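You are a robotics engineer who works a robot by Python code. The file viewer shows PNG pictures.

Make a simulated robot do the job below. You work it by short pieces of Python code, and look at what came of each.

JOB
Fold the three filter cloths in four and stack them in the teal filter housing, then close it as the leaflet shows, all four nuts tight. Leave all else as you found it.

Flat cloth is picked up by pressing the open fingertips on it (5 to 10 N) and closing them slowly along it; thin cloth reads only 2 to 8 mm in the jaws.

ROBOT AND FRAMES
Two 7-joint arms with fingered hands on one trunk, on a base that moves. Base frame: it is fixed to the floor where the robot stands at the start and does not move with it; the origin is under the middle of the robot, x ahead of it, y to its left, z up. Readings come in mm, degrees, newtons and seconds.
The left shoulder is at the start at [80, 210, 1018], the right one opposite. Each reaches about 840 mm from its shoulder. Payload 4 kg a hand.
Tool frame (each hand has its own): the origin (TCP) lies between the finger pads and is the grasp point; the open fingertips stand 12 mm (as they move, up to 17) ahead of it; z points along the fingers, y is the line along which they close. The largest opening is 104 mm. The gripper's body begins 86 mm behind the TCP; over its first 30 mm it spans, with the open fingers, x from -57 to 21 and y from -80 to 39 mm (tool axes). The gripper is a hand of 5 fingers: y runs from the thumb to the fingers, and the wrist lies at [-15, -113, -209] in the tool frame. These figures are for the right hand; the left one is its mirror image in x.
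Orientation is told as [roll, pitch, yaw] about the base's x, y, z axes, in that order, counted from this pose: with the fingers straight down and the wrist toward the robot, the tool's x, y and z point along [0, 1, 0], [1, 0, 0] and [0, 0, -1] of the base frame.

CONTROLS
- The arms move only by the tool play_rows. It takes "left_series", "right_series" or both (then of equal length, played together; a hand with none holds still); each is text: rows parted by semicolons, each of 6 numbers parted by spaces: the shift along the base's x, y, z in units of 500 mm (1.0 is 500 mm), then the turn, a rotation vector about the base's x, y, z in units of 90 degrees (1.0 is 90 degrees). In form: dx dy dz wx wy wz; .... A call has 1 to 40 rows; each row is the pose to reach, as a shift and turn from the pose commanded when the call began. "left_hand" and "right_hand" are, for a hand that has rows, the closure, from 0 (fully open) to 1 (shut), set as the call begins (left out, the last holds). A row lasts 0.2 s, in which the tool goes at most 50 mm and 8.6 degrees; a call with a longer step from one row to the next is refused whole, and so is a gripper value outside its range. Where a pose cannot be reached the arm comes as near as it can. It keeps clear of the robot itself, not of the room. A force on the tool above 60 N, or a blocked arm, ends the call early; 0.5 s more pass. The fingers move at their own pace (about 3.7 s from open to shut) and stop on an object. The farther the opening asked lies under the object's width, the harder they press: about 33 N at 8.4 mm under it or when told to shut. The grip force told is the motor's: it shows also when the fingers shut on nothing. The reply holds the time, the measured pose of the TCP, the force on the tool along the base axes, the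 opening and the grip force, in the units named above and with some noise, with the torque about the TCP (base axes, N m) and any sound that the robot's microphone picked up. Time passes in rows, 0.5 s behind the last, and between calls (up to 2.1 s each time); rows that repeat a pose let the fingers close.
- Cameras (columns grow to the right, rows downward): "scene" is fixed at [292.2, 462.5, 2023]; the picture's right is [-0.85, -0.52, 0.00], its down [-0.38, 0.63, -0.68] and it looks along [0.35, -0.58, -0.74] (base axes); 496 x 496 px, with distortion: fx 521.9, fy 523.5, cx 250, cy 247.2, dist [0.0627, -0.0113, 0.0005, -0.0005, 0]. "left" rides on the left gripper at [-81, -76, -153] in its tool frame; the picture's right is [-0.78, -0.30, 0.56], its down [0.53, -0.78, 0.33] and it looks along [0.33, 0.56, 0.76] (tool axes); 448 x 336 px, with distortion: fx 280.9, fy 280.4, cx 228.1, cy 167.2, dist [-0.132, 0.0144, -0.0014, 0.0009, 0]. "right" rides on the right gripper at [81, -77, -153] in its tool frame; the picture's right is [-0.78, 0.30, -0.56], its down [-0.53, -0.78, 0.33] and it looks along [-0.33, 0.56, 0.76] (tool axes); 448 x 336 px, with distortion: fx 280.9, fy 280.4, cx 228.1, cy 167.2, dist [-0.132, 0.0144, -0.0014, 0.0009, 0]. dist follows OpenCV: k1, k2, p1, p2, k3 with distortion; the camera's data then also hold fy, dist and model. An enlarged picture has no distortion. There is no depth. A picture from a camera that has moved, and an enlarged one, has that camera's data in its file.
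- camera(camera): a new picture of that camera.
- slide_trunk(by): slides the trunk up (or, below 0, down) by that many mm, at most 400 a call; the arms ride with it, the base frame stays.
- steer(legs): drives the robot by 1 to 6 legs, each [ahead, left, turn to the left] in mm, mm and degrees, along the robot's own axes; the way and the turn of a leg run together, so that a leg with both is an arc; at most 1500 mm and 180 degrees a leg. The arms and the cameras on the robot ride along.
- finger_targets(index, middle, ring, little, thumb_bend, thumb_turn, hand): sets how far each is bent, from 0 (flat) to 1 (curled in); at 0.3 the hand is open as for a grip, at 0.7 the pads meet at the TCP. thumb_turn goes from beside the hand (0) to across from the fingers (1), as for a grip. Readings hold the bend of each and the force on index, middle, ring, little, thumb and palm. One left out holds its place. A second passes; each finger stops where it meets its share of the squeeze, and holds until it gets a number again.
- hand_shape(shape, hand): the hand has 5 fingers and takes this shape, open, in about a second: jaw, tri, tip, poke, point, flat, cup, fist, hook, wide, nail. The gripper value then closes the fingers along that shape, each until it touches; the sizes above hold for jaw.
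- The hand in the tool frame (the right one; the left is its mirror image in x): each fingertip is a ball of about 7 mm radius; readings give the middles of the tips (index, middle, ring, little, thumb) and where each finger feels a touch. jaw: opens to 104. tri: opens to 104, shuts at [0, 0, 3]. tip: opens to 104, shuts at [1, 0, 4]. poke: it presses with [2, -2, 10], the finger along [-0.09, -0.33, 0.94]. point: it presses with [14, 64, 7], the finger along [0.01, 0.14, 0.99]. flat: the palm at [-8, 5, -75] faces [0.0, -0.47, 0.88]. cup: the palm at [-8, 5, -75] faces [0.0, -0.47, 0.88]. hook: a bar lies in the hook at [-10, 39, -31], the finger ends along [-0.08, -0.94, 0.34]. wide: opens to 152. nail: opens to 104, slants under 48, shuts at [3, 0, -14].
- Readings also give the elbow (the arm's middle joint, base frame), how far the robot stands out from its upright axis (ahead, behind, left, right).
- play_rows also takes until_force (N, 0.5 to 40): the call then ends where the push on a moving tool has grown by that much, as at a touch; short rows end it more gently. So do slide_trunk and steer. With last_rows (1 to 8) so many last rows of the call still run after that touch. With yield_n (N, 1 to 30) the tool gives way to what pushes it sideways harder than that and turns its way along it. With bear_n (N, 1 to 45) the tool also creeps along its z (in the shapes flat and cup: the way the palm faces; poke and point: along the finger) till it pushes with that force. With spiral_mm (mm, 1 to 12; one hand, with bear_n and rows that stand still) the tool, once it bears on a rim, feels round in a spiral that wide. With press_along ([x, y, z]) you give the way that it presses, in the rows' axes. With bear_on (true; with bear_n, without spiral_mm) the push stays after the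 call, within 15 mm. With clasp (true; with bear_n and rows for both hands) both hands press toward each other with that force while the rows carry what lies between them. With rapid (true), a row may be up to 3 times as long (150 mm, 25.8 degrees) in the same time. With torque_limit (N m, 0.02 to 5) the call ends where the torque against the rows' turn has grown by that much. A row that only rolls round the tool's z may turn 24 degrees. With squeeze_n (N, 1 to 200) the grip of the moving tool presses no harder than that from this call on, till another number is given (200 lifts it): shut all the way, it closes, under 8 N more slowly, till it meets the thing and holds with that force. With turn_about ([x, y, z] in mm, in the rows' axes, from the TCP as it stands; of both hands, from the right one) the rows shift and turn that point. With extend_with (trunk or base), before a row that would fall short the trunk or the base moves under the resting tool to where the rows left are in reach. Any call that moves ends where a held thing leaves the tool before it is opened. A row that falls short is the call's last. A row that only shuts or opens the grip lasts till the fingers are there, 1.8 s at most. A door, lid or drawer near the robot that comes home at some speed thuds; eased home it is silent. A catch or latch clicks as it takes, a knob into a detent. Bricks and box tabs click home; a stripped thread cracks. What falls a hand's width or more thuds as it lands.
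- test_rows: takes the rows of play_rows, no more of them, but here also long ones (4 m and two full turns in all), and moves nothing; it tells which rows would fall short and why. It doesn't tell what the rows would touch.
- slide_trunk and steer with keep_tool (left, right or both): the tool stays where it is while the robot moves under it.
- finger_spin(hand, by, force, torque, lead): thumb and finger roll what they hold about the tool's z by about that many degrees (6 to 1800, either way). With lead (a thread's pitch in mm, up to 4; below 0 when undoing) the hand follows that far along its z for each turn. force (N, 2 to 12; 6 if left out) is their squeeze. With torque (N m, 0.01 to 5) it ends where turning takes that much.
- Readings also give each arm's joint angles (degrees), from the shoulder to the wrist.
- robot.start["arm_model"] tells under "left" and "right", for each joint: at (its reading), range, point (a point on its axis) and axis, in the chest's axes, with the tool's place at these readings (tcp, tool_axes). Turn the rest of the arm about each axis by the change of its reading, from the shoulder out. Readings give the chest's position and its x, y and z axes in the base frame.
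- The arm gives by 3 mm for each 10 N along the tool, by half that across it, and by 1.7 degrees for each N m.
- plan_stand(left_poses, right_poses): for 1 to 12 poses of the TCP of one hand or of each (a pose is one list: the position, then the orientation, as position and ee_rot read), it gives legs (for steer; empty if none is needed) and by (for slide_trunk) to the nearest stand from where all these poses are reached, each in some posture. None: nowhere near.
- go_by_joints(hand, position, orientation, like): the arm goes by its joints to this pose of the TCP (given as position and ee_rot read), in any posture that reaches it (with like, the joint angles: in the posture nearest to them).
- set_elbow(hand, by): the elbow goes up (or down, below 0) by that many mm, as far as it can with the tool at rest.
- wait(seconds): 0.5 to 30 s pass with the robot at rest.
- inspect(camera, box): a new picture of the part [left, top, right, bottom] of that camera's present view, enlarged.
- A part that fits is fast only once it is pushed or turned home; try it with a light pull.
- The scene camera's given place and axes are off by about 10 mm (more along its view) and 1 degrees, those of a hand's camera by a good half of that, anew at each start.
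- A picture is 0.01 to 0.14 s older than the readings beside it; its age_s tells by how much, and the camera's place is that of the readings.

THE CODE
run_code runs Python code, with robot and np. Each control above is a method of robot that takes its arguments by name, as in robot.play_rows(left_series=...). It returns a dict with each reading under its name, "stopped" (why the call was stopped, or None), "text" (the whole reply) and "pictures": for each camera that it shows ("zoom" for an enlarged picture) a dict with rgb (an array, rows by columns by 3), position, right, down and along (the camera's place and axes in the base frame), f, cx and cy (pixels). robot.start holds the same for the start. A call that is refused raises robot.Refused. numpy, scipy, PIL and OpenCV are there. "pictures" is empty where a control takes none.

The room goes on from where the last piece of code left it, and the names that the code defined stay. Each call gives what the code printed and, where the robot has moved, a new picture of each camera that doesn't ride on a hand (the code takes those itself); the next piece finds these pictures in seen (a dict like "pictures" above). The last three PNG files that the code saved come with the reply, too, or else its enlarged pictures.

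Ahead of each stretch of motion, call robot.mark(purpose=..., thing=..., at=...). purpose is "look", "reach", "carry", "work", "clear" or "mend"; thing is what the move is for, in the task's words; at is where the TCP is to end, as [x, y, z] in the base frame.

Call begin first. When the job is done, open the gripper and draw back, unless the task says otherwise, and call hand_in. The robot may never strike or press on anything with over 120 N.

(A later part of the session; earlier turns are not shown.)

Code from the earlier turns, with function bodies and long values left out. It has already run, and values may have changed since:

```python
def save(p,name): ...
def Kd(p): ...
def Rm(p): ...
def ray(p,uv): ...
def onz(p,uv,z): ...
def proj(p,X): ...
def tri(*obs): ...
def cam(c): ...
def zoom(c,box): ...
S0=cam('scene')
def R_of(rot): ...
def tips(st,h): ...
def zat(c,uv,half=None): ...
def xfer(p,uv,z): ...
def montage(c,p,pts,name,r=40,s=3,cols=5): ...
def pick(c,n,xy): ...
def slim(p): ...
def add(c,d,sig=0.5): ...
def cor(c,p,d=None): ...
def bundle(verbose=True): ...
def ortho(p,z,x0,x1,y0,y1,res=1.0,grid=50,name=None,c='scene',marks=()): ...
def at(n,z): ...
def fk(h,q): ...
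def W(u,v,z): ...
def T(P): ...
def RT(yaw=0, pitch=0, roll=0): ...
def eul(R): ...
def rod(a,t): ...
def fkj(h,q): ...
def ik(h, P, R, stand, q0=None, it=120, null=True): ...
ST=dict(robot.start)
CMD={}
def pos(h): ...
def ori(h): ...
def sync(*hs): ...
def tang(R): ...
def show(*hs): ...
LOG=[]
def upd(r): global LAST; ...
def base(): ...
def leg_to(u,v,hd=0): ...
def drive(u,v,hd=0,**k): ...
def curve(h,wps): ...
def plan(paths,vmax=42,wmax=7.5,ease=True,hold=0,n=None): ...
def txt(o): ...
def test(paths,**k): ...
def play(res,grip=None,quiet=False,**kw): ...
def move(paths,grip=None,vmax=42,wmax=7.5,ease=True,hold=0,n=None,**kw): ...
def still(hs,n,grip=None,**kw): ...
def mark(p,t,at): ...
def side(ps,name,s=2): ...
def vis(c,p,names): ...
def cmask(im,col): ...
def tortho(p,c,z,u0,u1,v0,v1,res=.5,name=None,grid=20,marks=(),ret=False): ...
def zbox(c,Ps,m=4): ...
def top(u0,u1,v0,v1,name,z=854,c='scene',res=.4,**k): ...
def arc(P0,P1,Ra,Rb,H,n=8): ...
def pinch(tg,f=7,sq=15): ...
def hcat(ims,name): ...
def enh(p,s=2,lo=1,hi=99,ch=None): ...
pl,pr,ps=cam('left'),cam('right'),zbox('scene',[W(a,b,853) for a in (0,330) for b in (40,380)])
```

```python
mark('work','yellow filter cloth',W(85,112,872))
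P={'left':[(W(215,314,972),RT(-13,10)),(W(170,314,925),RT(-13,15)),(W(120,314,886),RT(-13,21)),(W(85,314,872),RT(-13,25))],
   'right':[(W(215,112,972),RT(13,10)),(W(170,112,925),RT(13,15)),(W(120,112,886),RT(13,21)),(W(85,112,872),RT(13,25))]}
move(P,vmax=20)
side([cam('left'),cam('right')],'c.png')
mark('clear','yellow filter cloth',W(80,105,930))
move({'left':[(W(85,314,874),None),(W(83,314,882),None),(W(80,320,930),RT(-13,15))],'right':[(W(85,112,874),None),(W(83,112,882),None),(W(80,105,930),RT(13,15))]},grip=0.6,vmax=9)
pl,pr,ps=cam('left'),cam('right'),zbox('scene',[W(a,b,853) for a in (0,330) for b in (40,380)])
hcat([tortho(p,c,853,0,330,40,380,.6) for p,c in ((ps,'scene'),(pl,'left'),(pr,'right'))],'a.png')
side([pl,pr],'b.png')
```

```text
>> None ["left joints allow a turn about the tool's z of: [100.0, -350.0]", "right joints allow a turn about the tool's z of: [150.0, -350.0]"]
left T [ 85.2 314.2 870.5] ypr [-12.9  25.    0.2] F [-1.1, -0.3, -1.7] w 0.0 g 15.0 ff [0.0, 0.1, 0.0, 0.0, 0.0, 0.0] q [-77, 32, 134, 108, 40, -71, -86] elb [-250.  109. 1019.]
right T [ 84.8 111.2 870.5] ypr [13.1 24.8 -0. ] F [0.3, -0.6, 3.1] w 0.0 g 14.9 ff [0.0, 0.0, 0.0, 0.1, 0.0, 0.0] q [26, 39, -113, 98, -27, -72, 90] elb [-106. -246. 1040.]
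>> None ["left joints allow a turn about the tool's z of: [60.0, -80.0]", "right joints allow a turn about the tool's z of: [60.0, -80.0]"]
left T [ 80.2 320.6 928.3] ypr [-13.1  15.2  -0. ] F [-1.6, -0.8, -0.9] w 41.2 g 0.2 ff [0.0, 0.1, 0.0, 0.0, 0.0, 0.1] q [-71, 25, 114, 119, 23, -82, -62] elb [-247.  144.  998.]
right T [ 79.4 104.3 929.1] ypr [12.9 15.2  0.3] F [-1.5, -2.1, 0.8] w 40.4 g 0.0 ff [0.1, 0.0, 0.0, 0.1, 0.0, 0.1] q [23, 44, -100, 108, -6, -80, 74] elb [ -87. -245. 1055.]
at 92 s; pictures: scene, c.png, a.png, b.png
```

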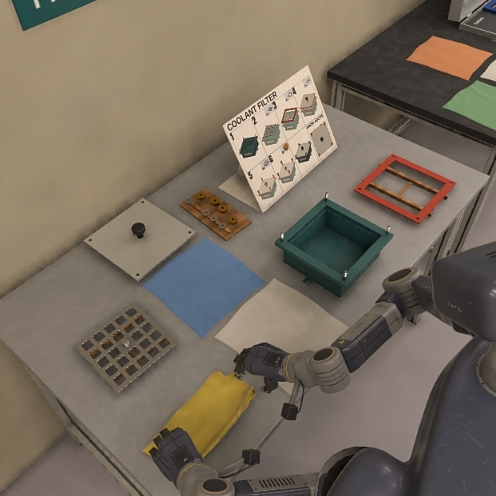

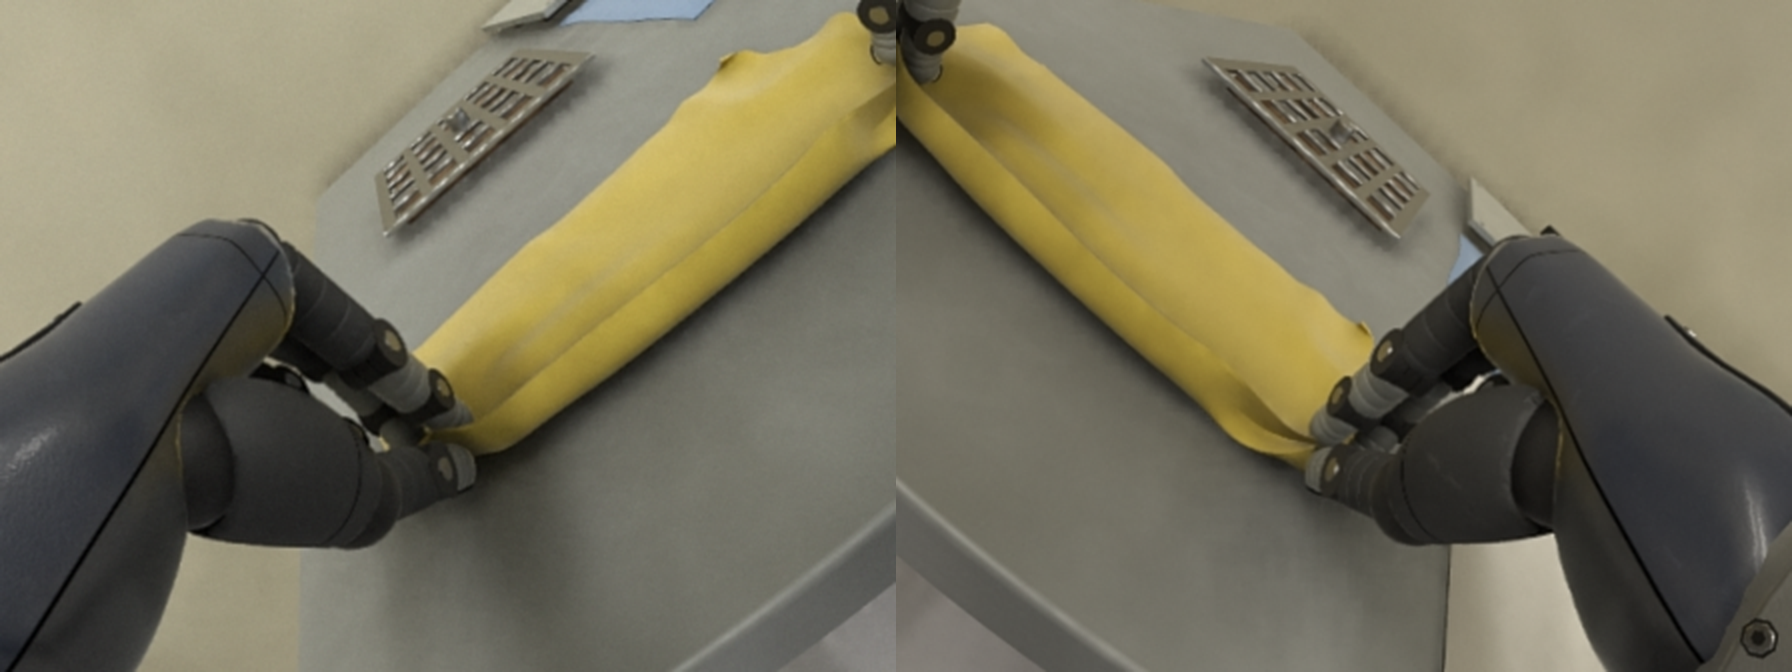

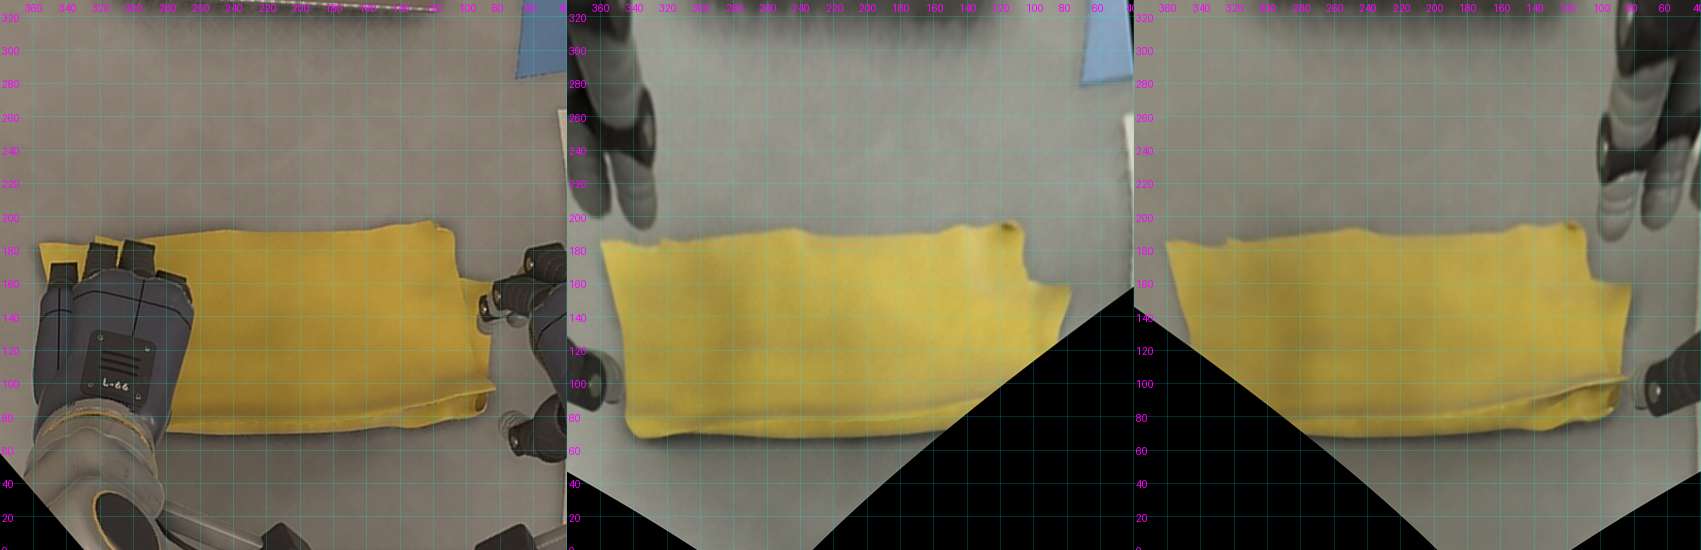

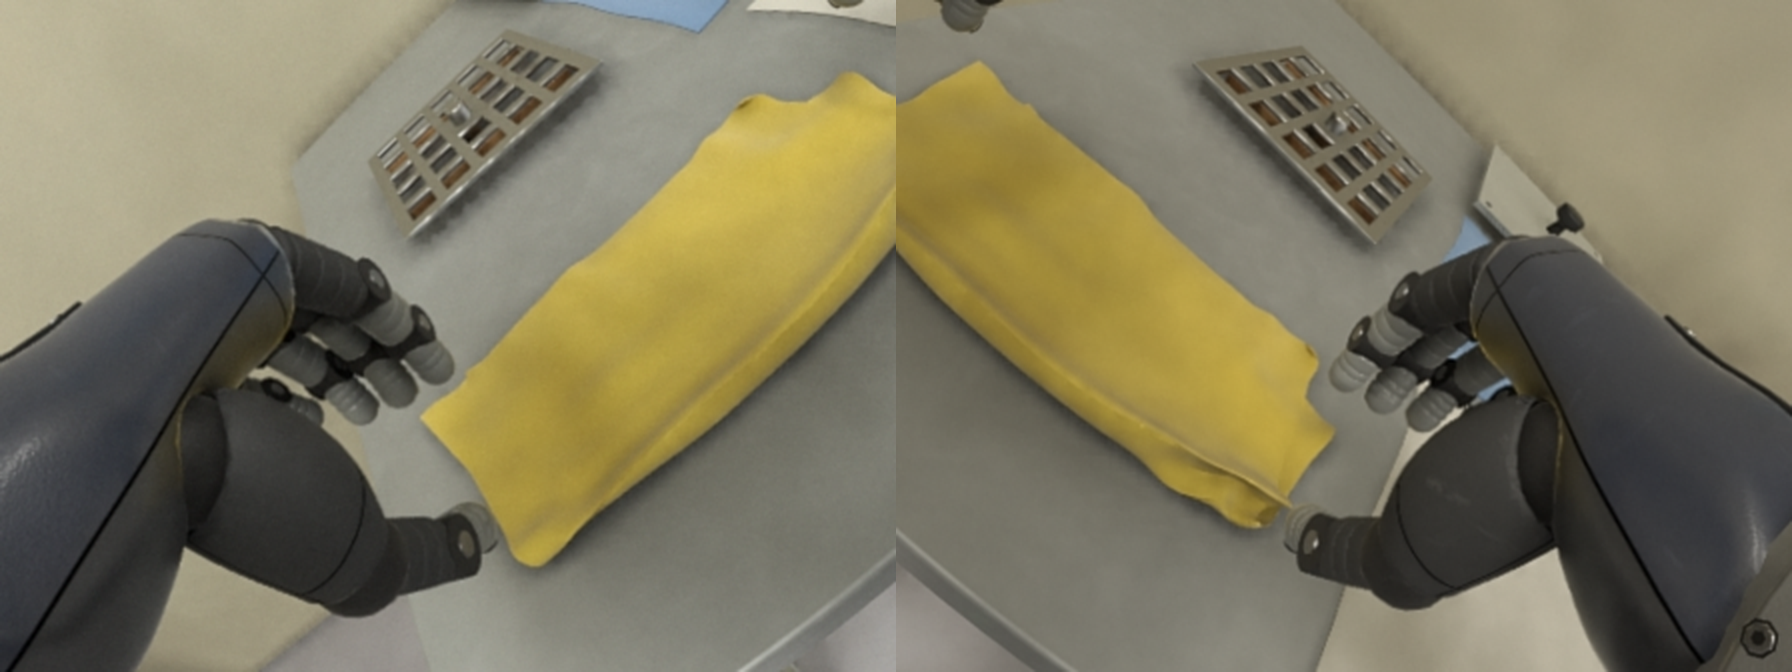

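```python
tortho(S0,'scene',852.5,-10,300,-240,80,.4,'a.png')
def stand():
    c=T(ST['chest position']); ax=np.array(ST['chest axes'])
    return (c[0],c[1],base()[1],c[2])
print(stand())
for h,u,v,z,yaw,pit in [('left',137,21,880,-14,0),('left',240,32,1000,-14,8),('left',95,32,872,-14,22),('right',143,-181,880,10,0),('right',240,-168,1000,10,8),('right',95,-168,872,10,22)]:
    print(h,u,v,ik(h,W(u,v,z),RT(yaw,pit),stand()))
test({'left':[(W(110,200,950),RT(-14,5)),(W(137,21,880),RT(-14))],'right':[(W(115,-20,950),RT(10,5)),(W(143,-181,880),RT(10))]})
```

```text
(np.float64(-350.117554938133), np.float64(68.11812600672371), -0.1, np.float64(1267.0))
left 137 21 (array([-20.,  23., -21.,  86.,  -9., -74.,  28.]), np.float64(0.0), 41, array([-177.,  253.,  983.]))
left 240 32 (array([-17.,  41., -17.,  80.,  -3., -77.,  20.]), np.float64(0.0), 38, array([ -95.,  233., 1028.]))
left 95 32 (array([-12.,  -1., -31.,  98., -36., -47.,  42.]), np.float64(0.0), 49, array([-293.,  295.,  967.]))
right 143 -181 (array([ 19.,  11.,  -6.,  98.,  15., -75., -22.]), np.float64(0.0), 40, array([-235., -155.,  970.]))
right 240 -168 (array([ 24.,  34., -19.,  92.,  20., -79.,  -9.]), np.float64(0.0), 36, array([-135., -207., 1009.]))
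right 95 -168 (array([  7., -15.,  12., 109.,  38., -44., -42.]), np.float64(0.0), 38, array([-367., -125.,  983.]))
10 rows: every row is in reach
left fingertips at the last pose, as now bent (base frame): [[667.0, -106.0, 875.0], [674.0, -91.0, 875.0], [681.0, -76.0, 878.0], [688.0, -63.0, 891.0], [618.0, -78.0, 876.0]]
right fingertips at the last pose, as now bent (base frame): [[643.0, -285.0, 875.0], [643.0, -302.0, 875.0], [643.0, -319.0, 879.0], [645.0, -333.0, 891.0], [586.0, -291.0, 876.0]]
at 92 s; pictures: scene, a.png
```

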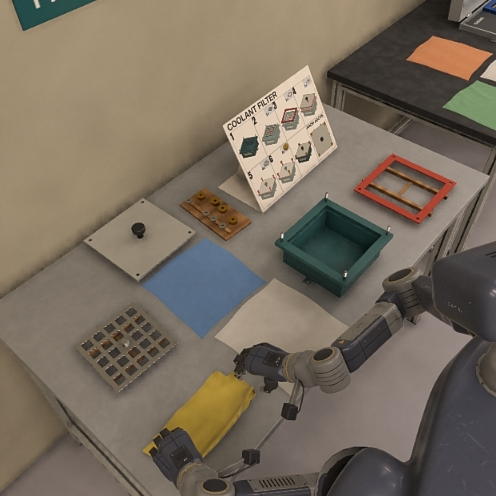

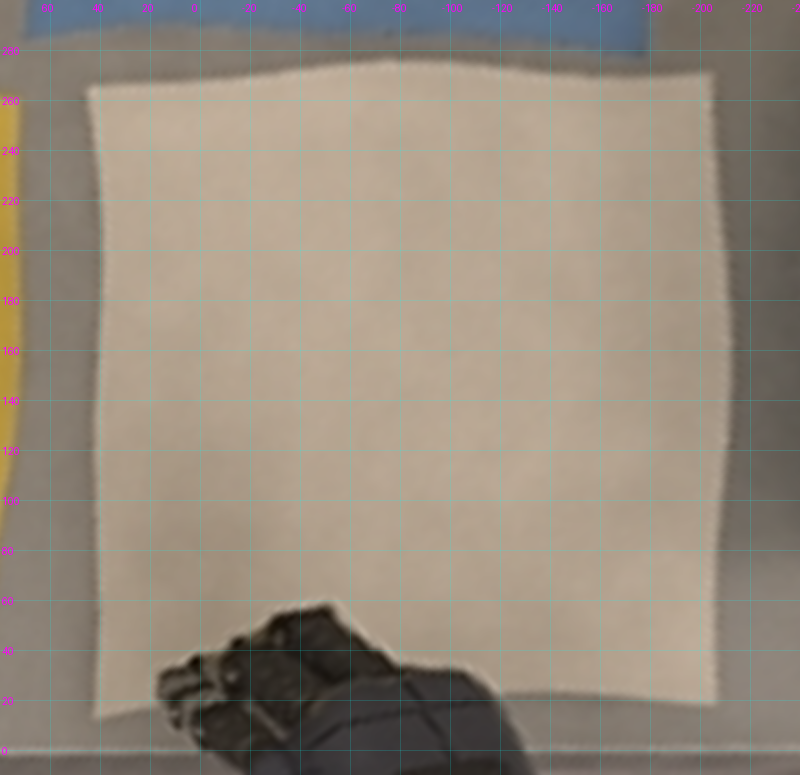

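```python
_upd=upd
def upd(r):
    global LAST
    LAST=r; ST.update({k:v for k,v in r.items() if k!='pictures'}); LOG.append({k:v for k,v in r.items() if k!='pictures'})
    known=('left_','right_','time_s','trunk travel','robot x','stands out','chest ','left joints allow','right joints allow')
    ex=[l for l in r['text'].split('\n') if l.strip() and not l.startswith(known)]
    if r.get('stopped') or ex: print('>>',r.get('stopped'),ex)
    return r
def gbj(h,P,R,like=None):
    if like is None: like=ik(h,P,R,stand())[0]
    upd(robot.go_by_joints(hand=h,position=[float(x) for x in P],orientation=[float(x) for x in eul(R)],like=[float(x) for x in like])); CMD[h]=(np.array(P,float),R); show(h)
mark('reach','white filter cloth',W(144,-186,876))
move({'right':[(W(115,-40,950),RT(10,5)),(W(140,-175,925),RT(10)),(W(144,-186,876),RT(10))]},grip=0.66)
mark('reach','white filter cloth',W(141.5,16,876))
gbj('left',W(135,25,935),RT(-13))
move({'left':[(W(141.5,16,876),RT(-13))]},grip=0.66,vmax=30)
```

```text
right T [ 143.6 -187.2  874.9] ypr [10.1  0.2  0.2] F [-0.2, -1.7, 0.2] w 35.9 g 0.0 ff [0.0, 0.0, 0.1, 0.0, 0.0, 0.0] q [72, 59, -105, 98, 39, -48, 30] elb [-211. -396. 1119.]
left T [134.7  25.3 935.2] ypr [-12.9  -0.1   0. ] F [0.0, -0.6, -0.6] w 41.2 g 0.0 ff [0.0, 0.0, 0.0, 0.0, 0.0, 0.1] q [-21, 26, -18, 93, -8, -84, 26] elb [-163.  241.  990.]
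left T [141.5  15.7 876.2] ypr [-12.9  -0.2   0. ] F [-0.6, -0.3, -0.4] w 35.9 g 0.1 ff [0.0, 0.0, 0.0, 0.0, 0.1, 0.1] q [-22, 23, -19, 85, -10, -74, 29] elb [-177.  247.  984.]
at 101 s; pictures: scene
```

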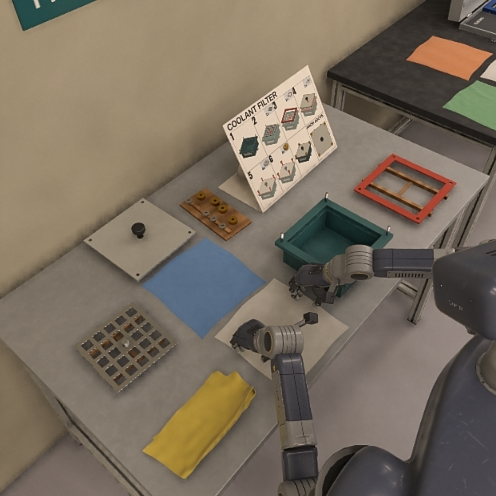

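```python
pinch({'left':[(W(141.5,16,864),None)],'right':[(W(144,-186,864),None)]},f=8)
def grips(name='a.png'): side([zoom('left',[150,140,330,275]),zoom('right',[118,140,298,275])],name)
def three(u0,u1,v0,v1,name='b.png',z=852,res=.6):
    pl,pr,ps=cam('left'),cam('right'),zbox('scene',[W(a,b,853) for a in (u0,u1) for b in (v0,v1)])
    hcat([tortho(p,c,z,u0,u1,v0,v1,res) for p,c in ((ps,'scene'),(pl,'left'),(pr,'right'))],name)
grips(); three(-10,300,-250,90)
top(40,230,60,380,'c.png',z=853,res=.3)
```

```text
left T [142.   15.1 861.2] ypr [-12.9   0.4  -0.2] F [0.0, -2.7, 7.2] w 0.0 g 15.4 ff [0.1, 0.1, 0.0, 0.0, 0.0, 0.0] q [-22, 22, -19, 82, -11, -70, 30] elb [-181.  248.  982.]
right T [ 143.9 -185.6  863.6] ypr [10.2  0.5  0.3] F [-3.6, -0.4, 9.2] w 0.0 g 14.7 ff [0.0, 0.0, 0.0, 0.1, 0.0, 0.0] q [72, 58, -106, 96, 38, -46, 30] elb [-212. -391. 1111.]
at 105 s; pictures: scene, a.png, b.png, c.png
```

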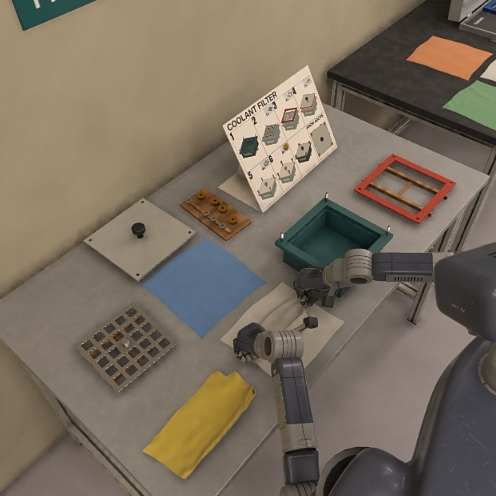

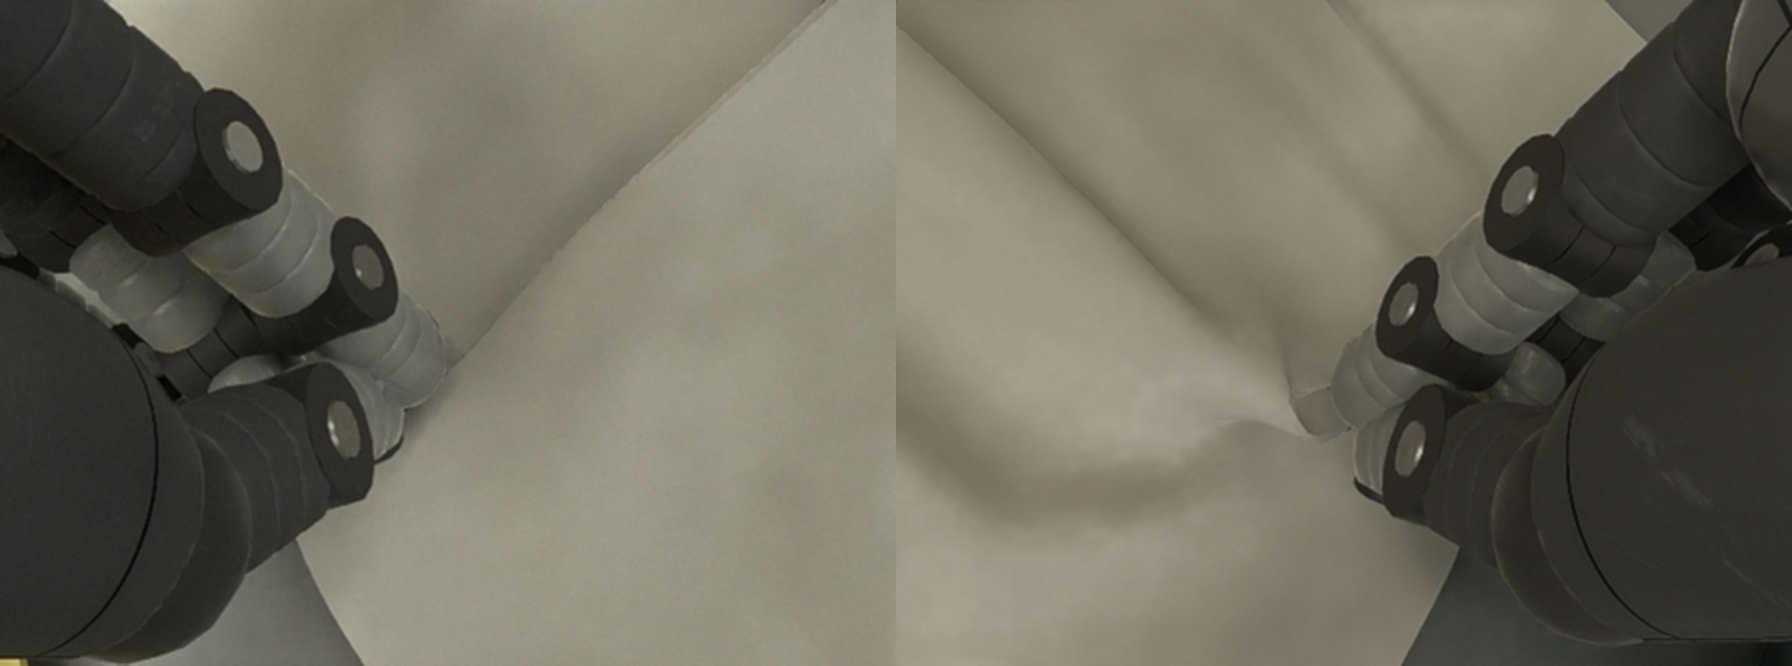

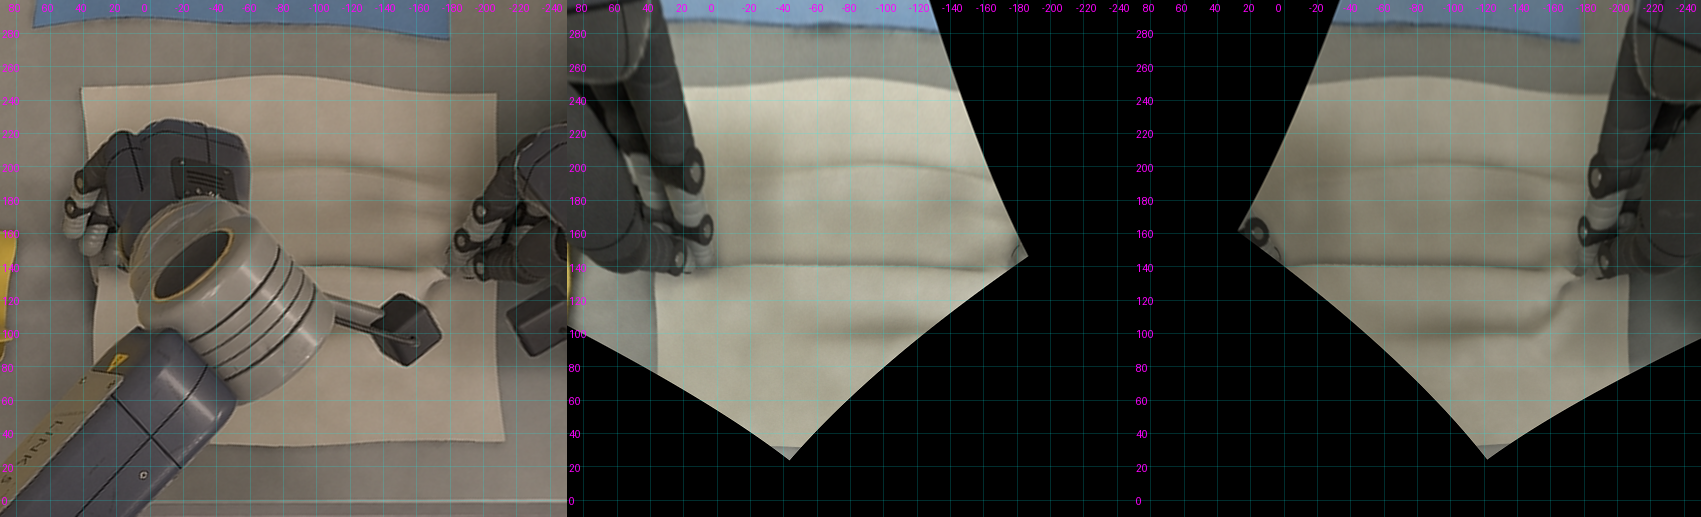

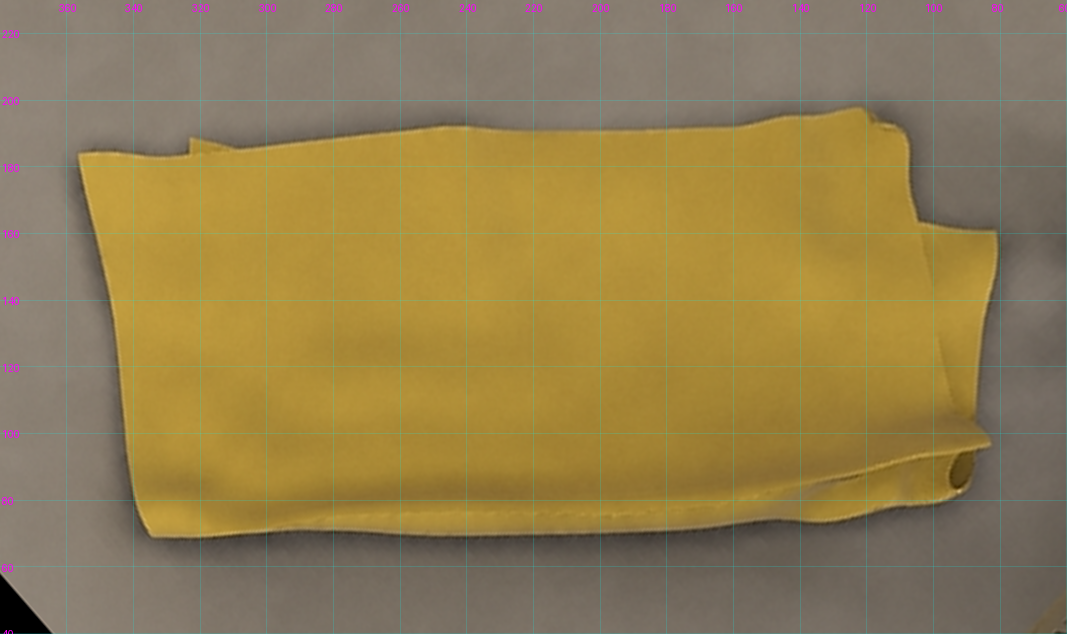

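```python
print(ST['left_fingertips'],ST['right_fingertips'])
mark('work','white filter cloth',W(144,-186,885))
move({'left':[(W(141.5,16,884),None)],'right':[(W(144,-186,884),None)]},vmax=10)
grips()
```

```text
[[-7.4, 1.9, 4.0], [11.1, -1.4, 3.0], [27.3, -0.7, -0.3], [42.6, 2.3, -11.9], [0.4, -2.5, 0.6]] [[6.3, 0.4, 2.4], [-11.8, 4.9, 5.2], [-28.3, -0.4, -0.2], [-42.1, 1.3, -12.6], [-1.4, -6.5, 3.5]]
left T [141.1  16.9 882. ] ypr [-12.9  -0.1   0. ] F [-1.2, -0.1, -2.6] w 0.0 g 3.7 ff [0.0, 0.0, 0.0, 0.1, 0.1, 0.0] q [-22, 23, -19, 86, -10, -74, 28] elb [-176.  246.  984.]
right T [ 144.6 -187.4  882.6] ypr [10.1  0.2  0.2] F [-2.5, -2.9, -1.7] w 0.0 g 15.6 ff [0.1, 0.0, 0.1, 0.0, 0.0, 0.1] q [71, 60, -104, 98, 40, -49, 30] elb [-211. -396. 1120.]
at 106 s; pictures: scene, a.png
```

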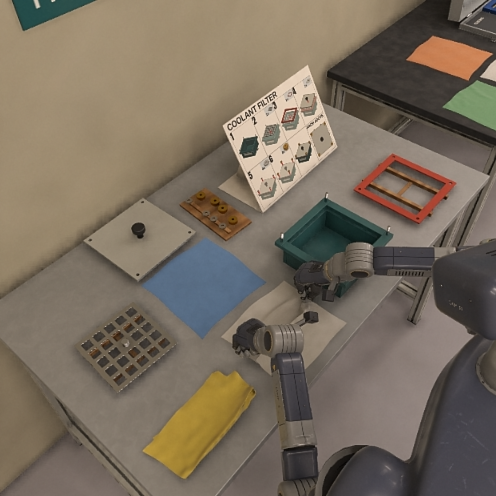

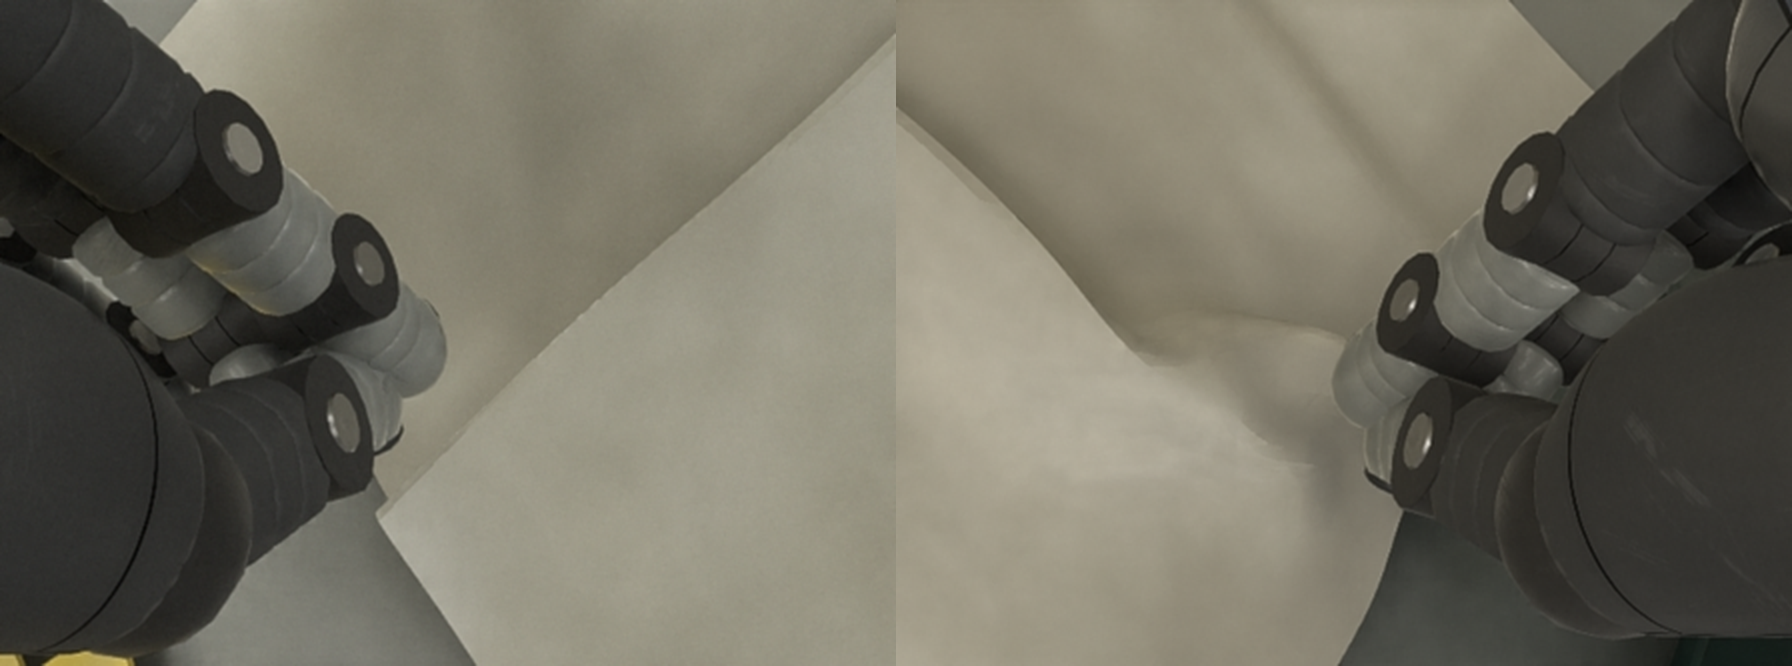

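```python
z1=zoom('left',[205,215,280,271]); z2=zbox('scene',[W(a,b,855) for a in (100,180) for b in (-20,60)]); z3=zoom('right',[0,0,112,84])
hcat([enh(z1,1.4),enh(z2,1),enh(z3,1.4)],'a.png')
three(-10,300,-250,90)
```

```text
at 106 s; pictures: a.png, b.png
```

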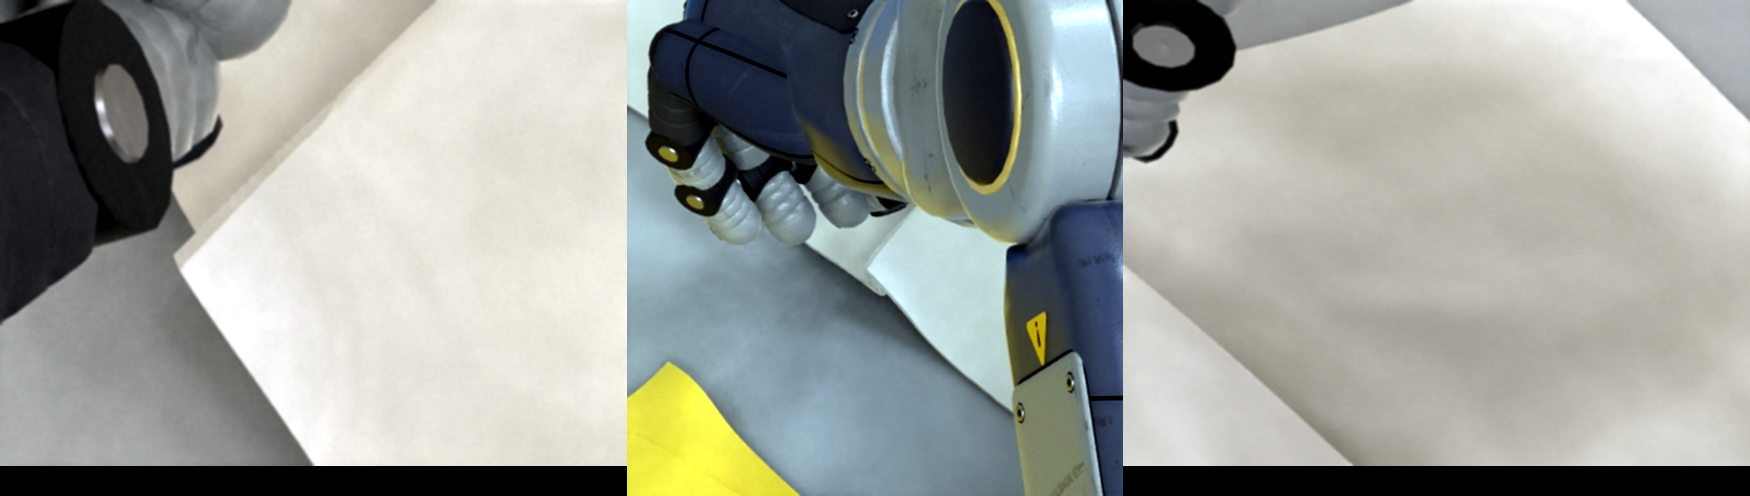

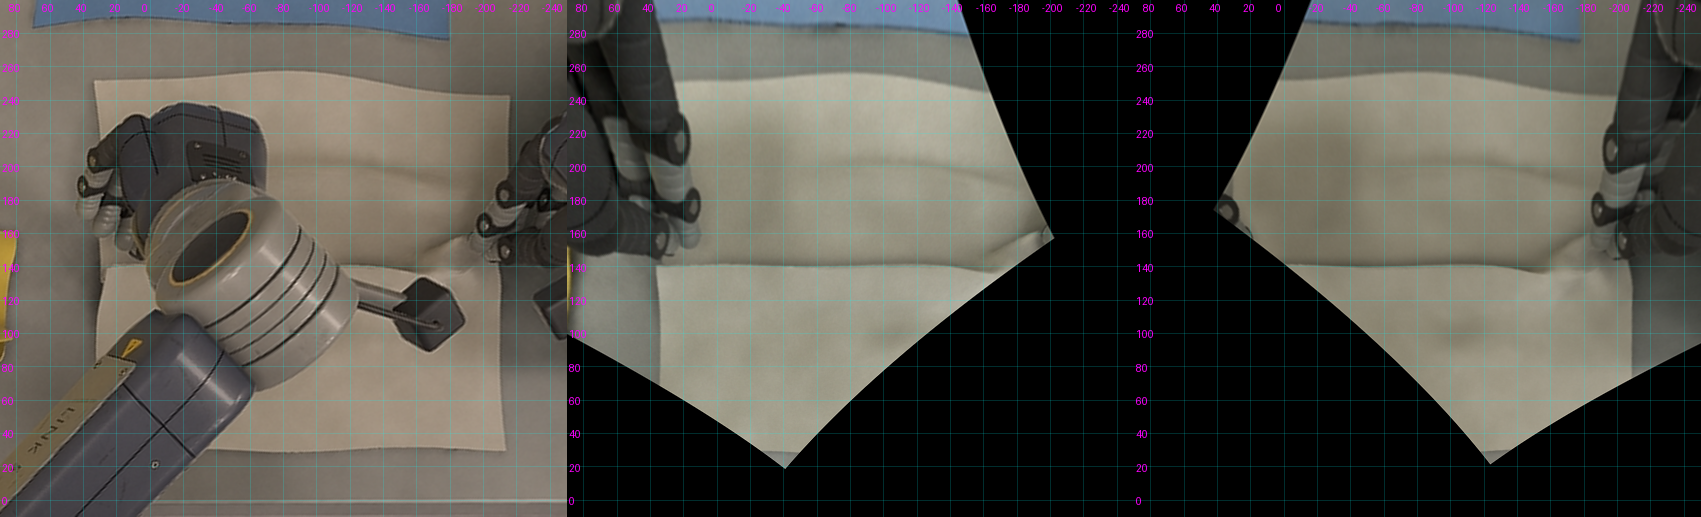

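```python
mark('mend','white filter cloth',W(139.5,9,863))
move({'left':[(W(139.5,9,874),None)]},grip=0.68,vmax=4,hold=2,quiet=True)
pinch({'left':[(W(139.5,9,863),None)]},f=7)
print(ST['left_fingertips'])
grips()
```

```text
left T [139.7   9.2 862.4] ypr [-12.9   0.2  -0. ] F [0.5, 0.7, 5.3] w 0.0 g 14.7 ff [0.0, 0.0, 0.1, 0.0, 0.0, 0.0] q [-23, 22, -19, 82, -11, -71, 30] elb [-180.  246.  983.]
[[-9.7, 0.7, 3.9], [11.7, 5.7, 3.8], [27.1, -0.4, 1.1], [42.7, 1.0, -12.8], [2.0, -7.3, 3.8]]
at 112 s; pictures: scene, a.png
```

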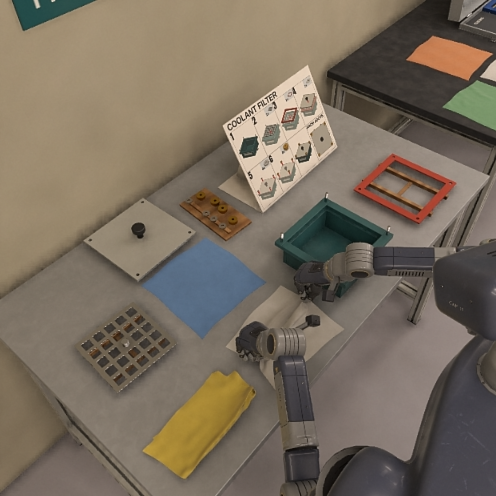

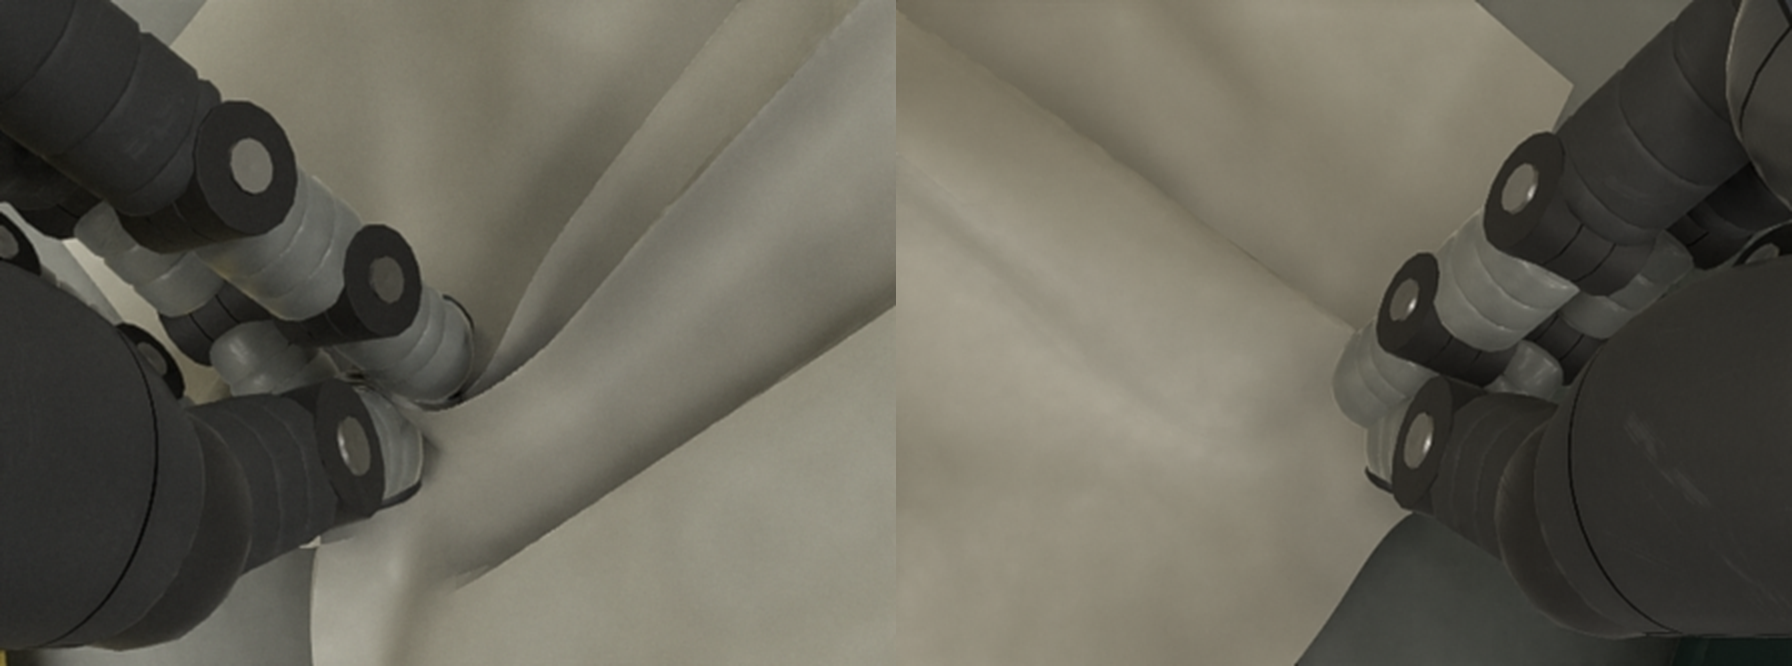

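```python
mark('work','white filter cloth',W(225,-172,1000))
move({'left':[(W(141,16,890),None),(W(143,20,915),RT(-13,1))],'right':[(W(144,-184,895),None),(W(144,-180,915),RT(10,1))]},vmax=16)
side([cam('left'),cam('right')],'a.png')
if min(ST['left_grasp_force'],ST['right_grasp_force'])>10:
    move({'left':[(W(160,26,965),RT(-13,4)),(W(235,30,1002),RT(-13,8))],'right':[(W(160,-175,965),RT(10,4)),(W(235,-171,1002),RT(10,8))]},vmax=22)
    side([cam('left'),cam('right')],'b.png')
    save(zbox('scene',[W(a,b,c) for a in (150,300) for b in (-220,80) for c in (850,1000)]),'c.png')
```

```text
left T [142.2  20.4 912.5] ypr [-12.9   0.7   0. ] F [0.1, -2.8, -1.9] w 0.0 g 15.3 ff [0.0, 0.0, 0.0, 0.0, 0.0, 0.1] q [-22, 25, -18, 89, -9, -79, 27] elb [-169.  243.  987.]
right T [ 143.8 -180.9  912.9] ypr [10.2  0.9  0.2] F [0.0, 0.0, -0.1] w 0.0 g 15.3 ff [0.0, 0.0, 0.0, 0.0, 0.0, 0.0] q [71, 62, -101, 102, 41, -53, 31] elb [-208. -401. 1128.]
left T [234.4  31.1 999.3] ypr [-13.    8.    0.2] F [-0.5, -1.5, 0.7] w 0.0 g 14.7 ff [0.1, 0.0, 0.0, 0.0, 0.0, 0.0] q [-18, 40, -15, 82, -5, -78, 20] elb [-103.  227. 1023.]
right T [ 235.  -172.4 1000.5] ypr [10.1  7.8  0.2] F [1.3, -1.5, -0.9] w 0.0 g 2.6 ff [0.0, 0.1, 0.1, 0.0, 0.0, 0.1] q [58, 71, -87, 93, 50, -53, 30] elb [-142. -394. 1168.]
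at 116 s; pictures: scene, a.png, b.png, c.png
```

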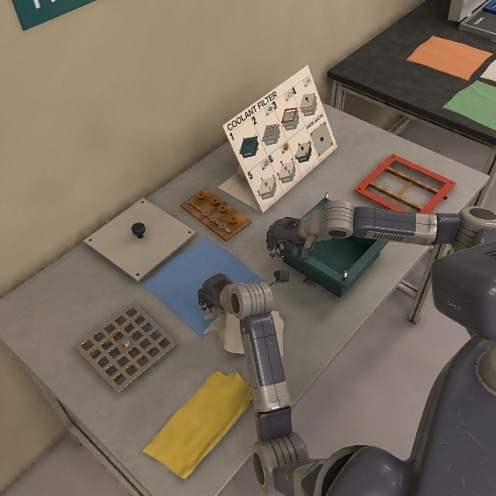

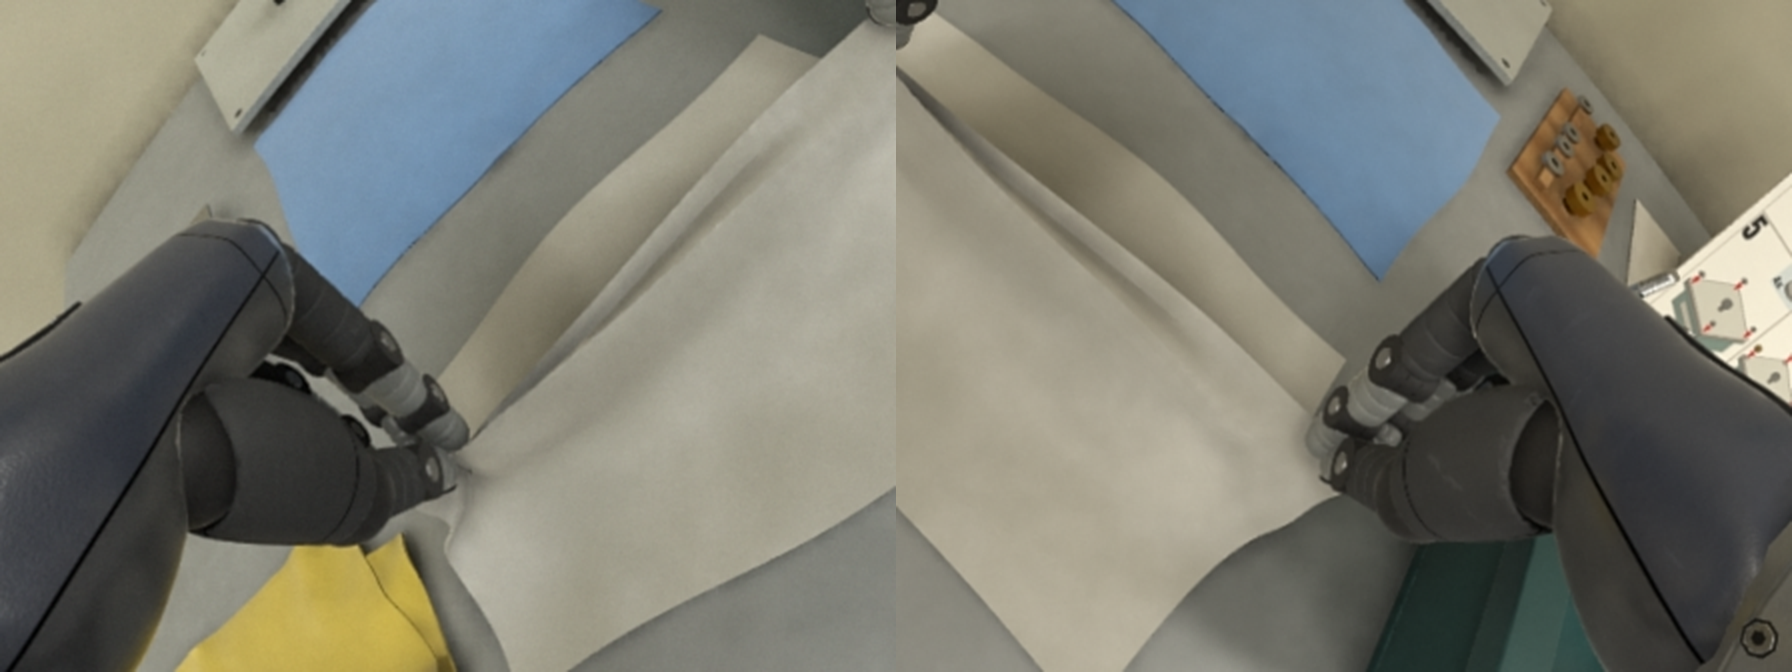

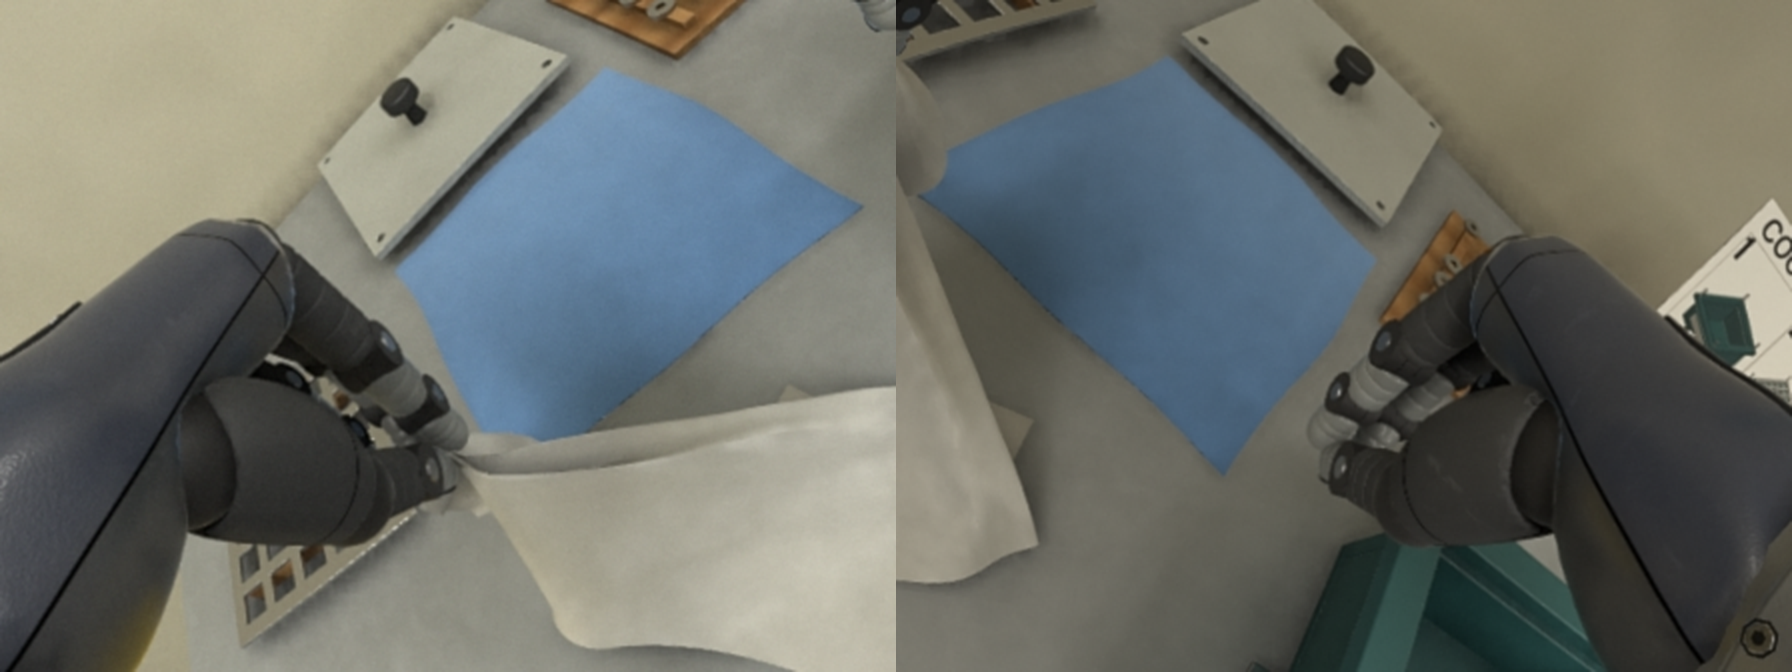

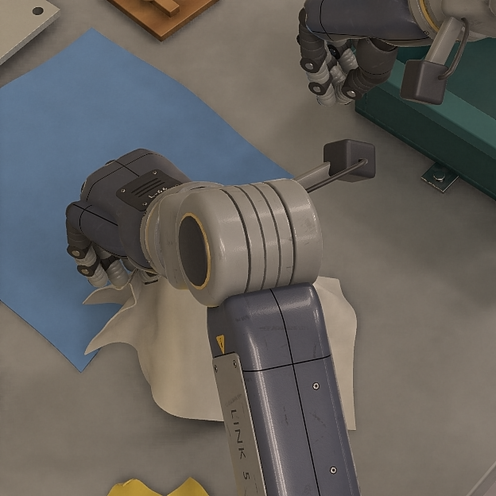

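```python
three(40,330,-200,100,'a.png',res=.55)
z1=zoom('right',[0,20,224,336-20]); z2=zbox('scene',[W(a,b,c) for a in (80,280) for b in (-120,80) for c in (850,1000)])
hcat([enh(z1,1.7),enh(z2,1.7)],'b.png')
```

```text
at 116 s; pictures: a.png, b.png
```

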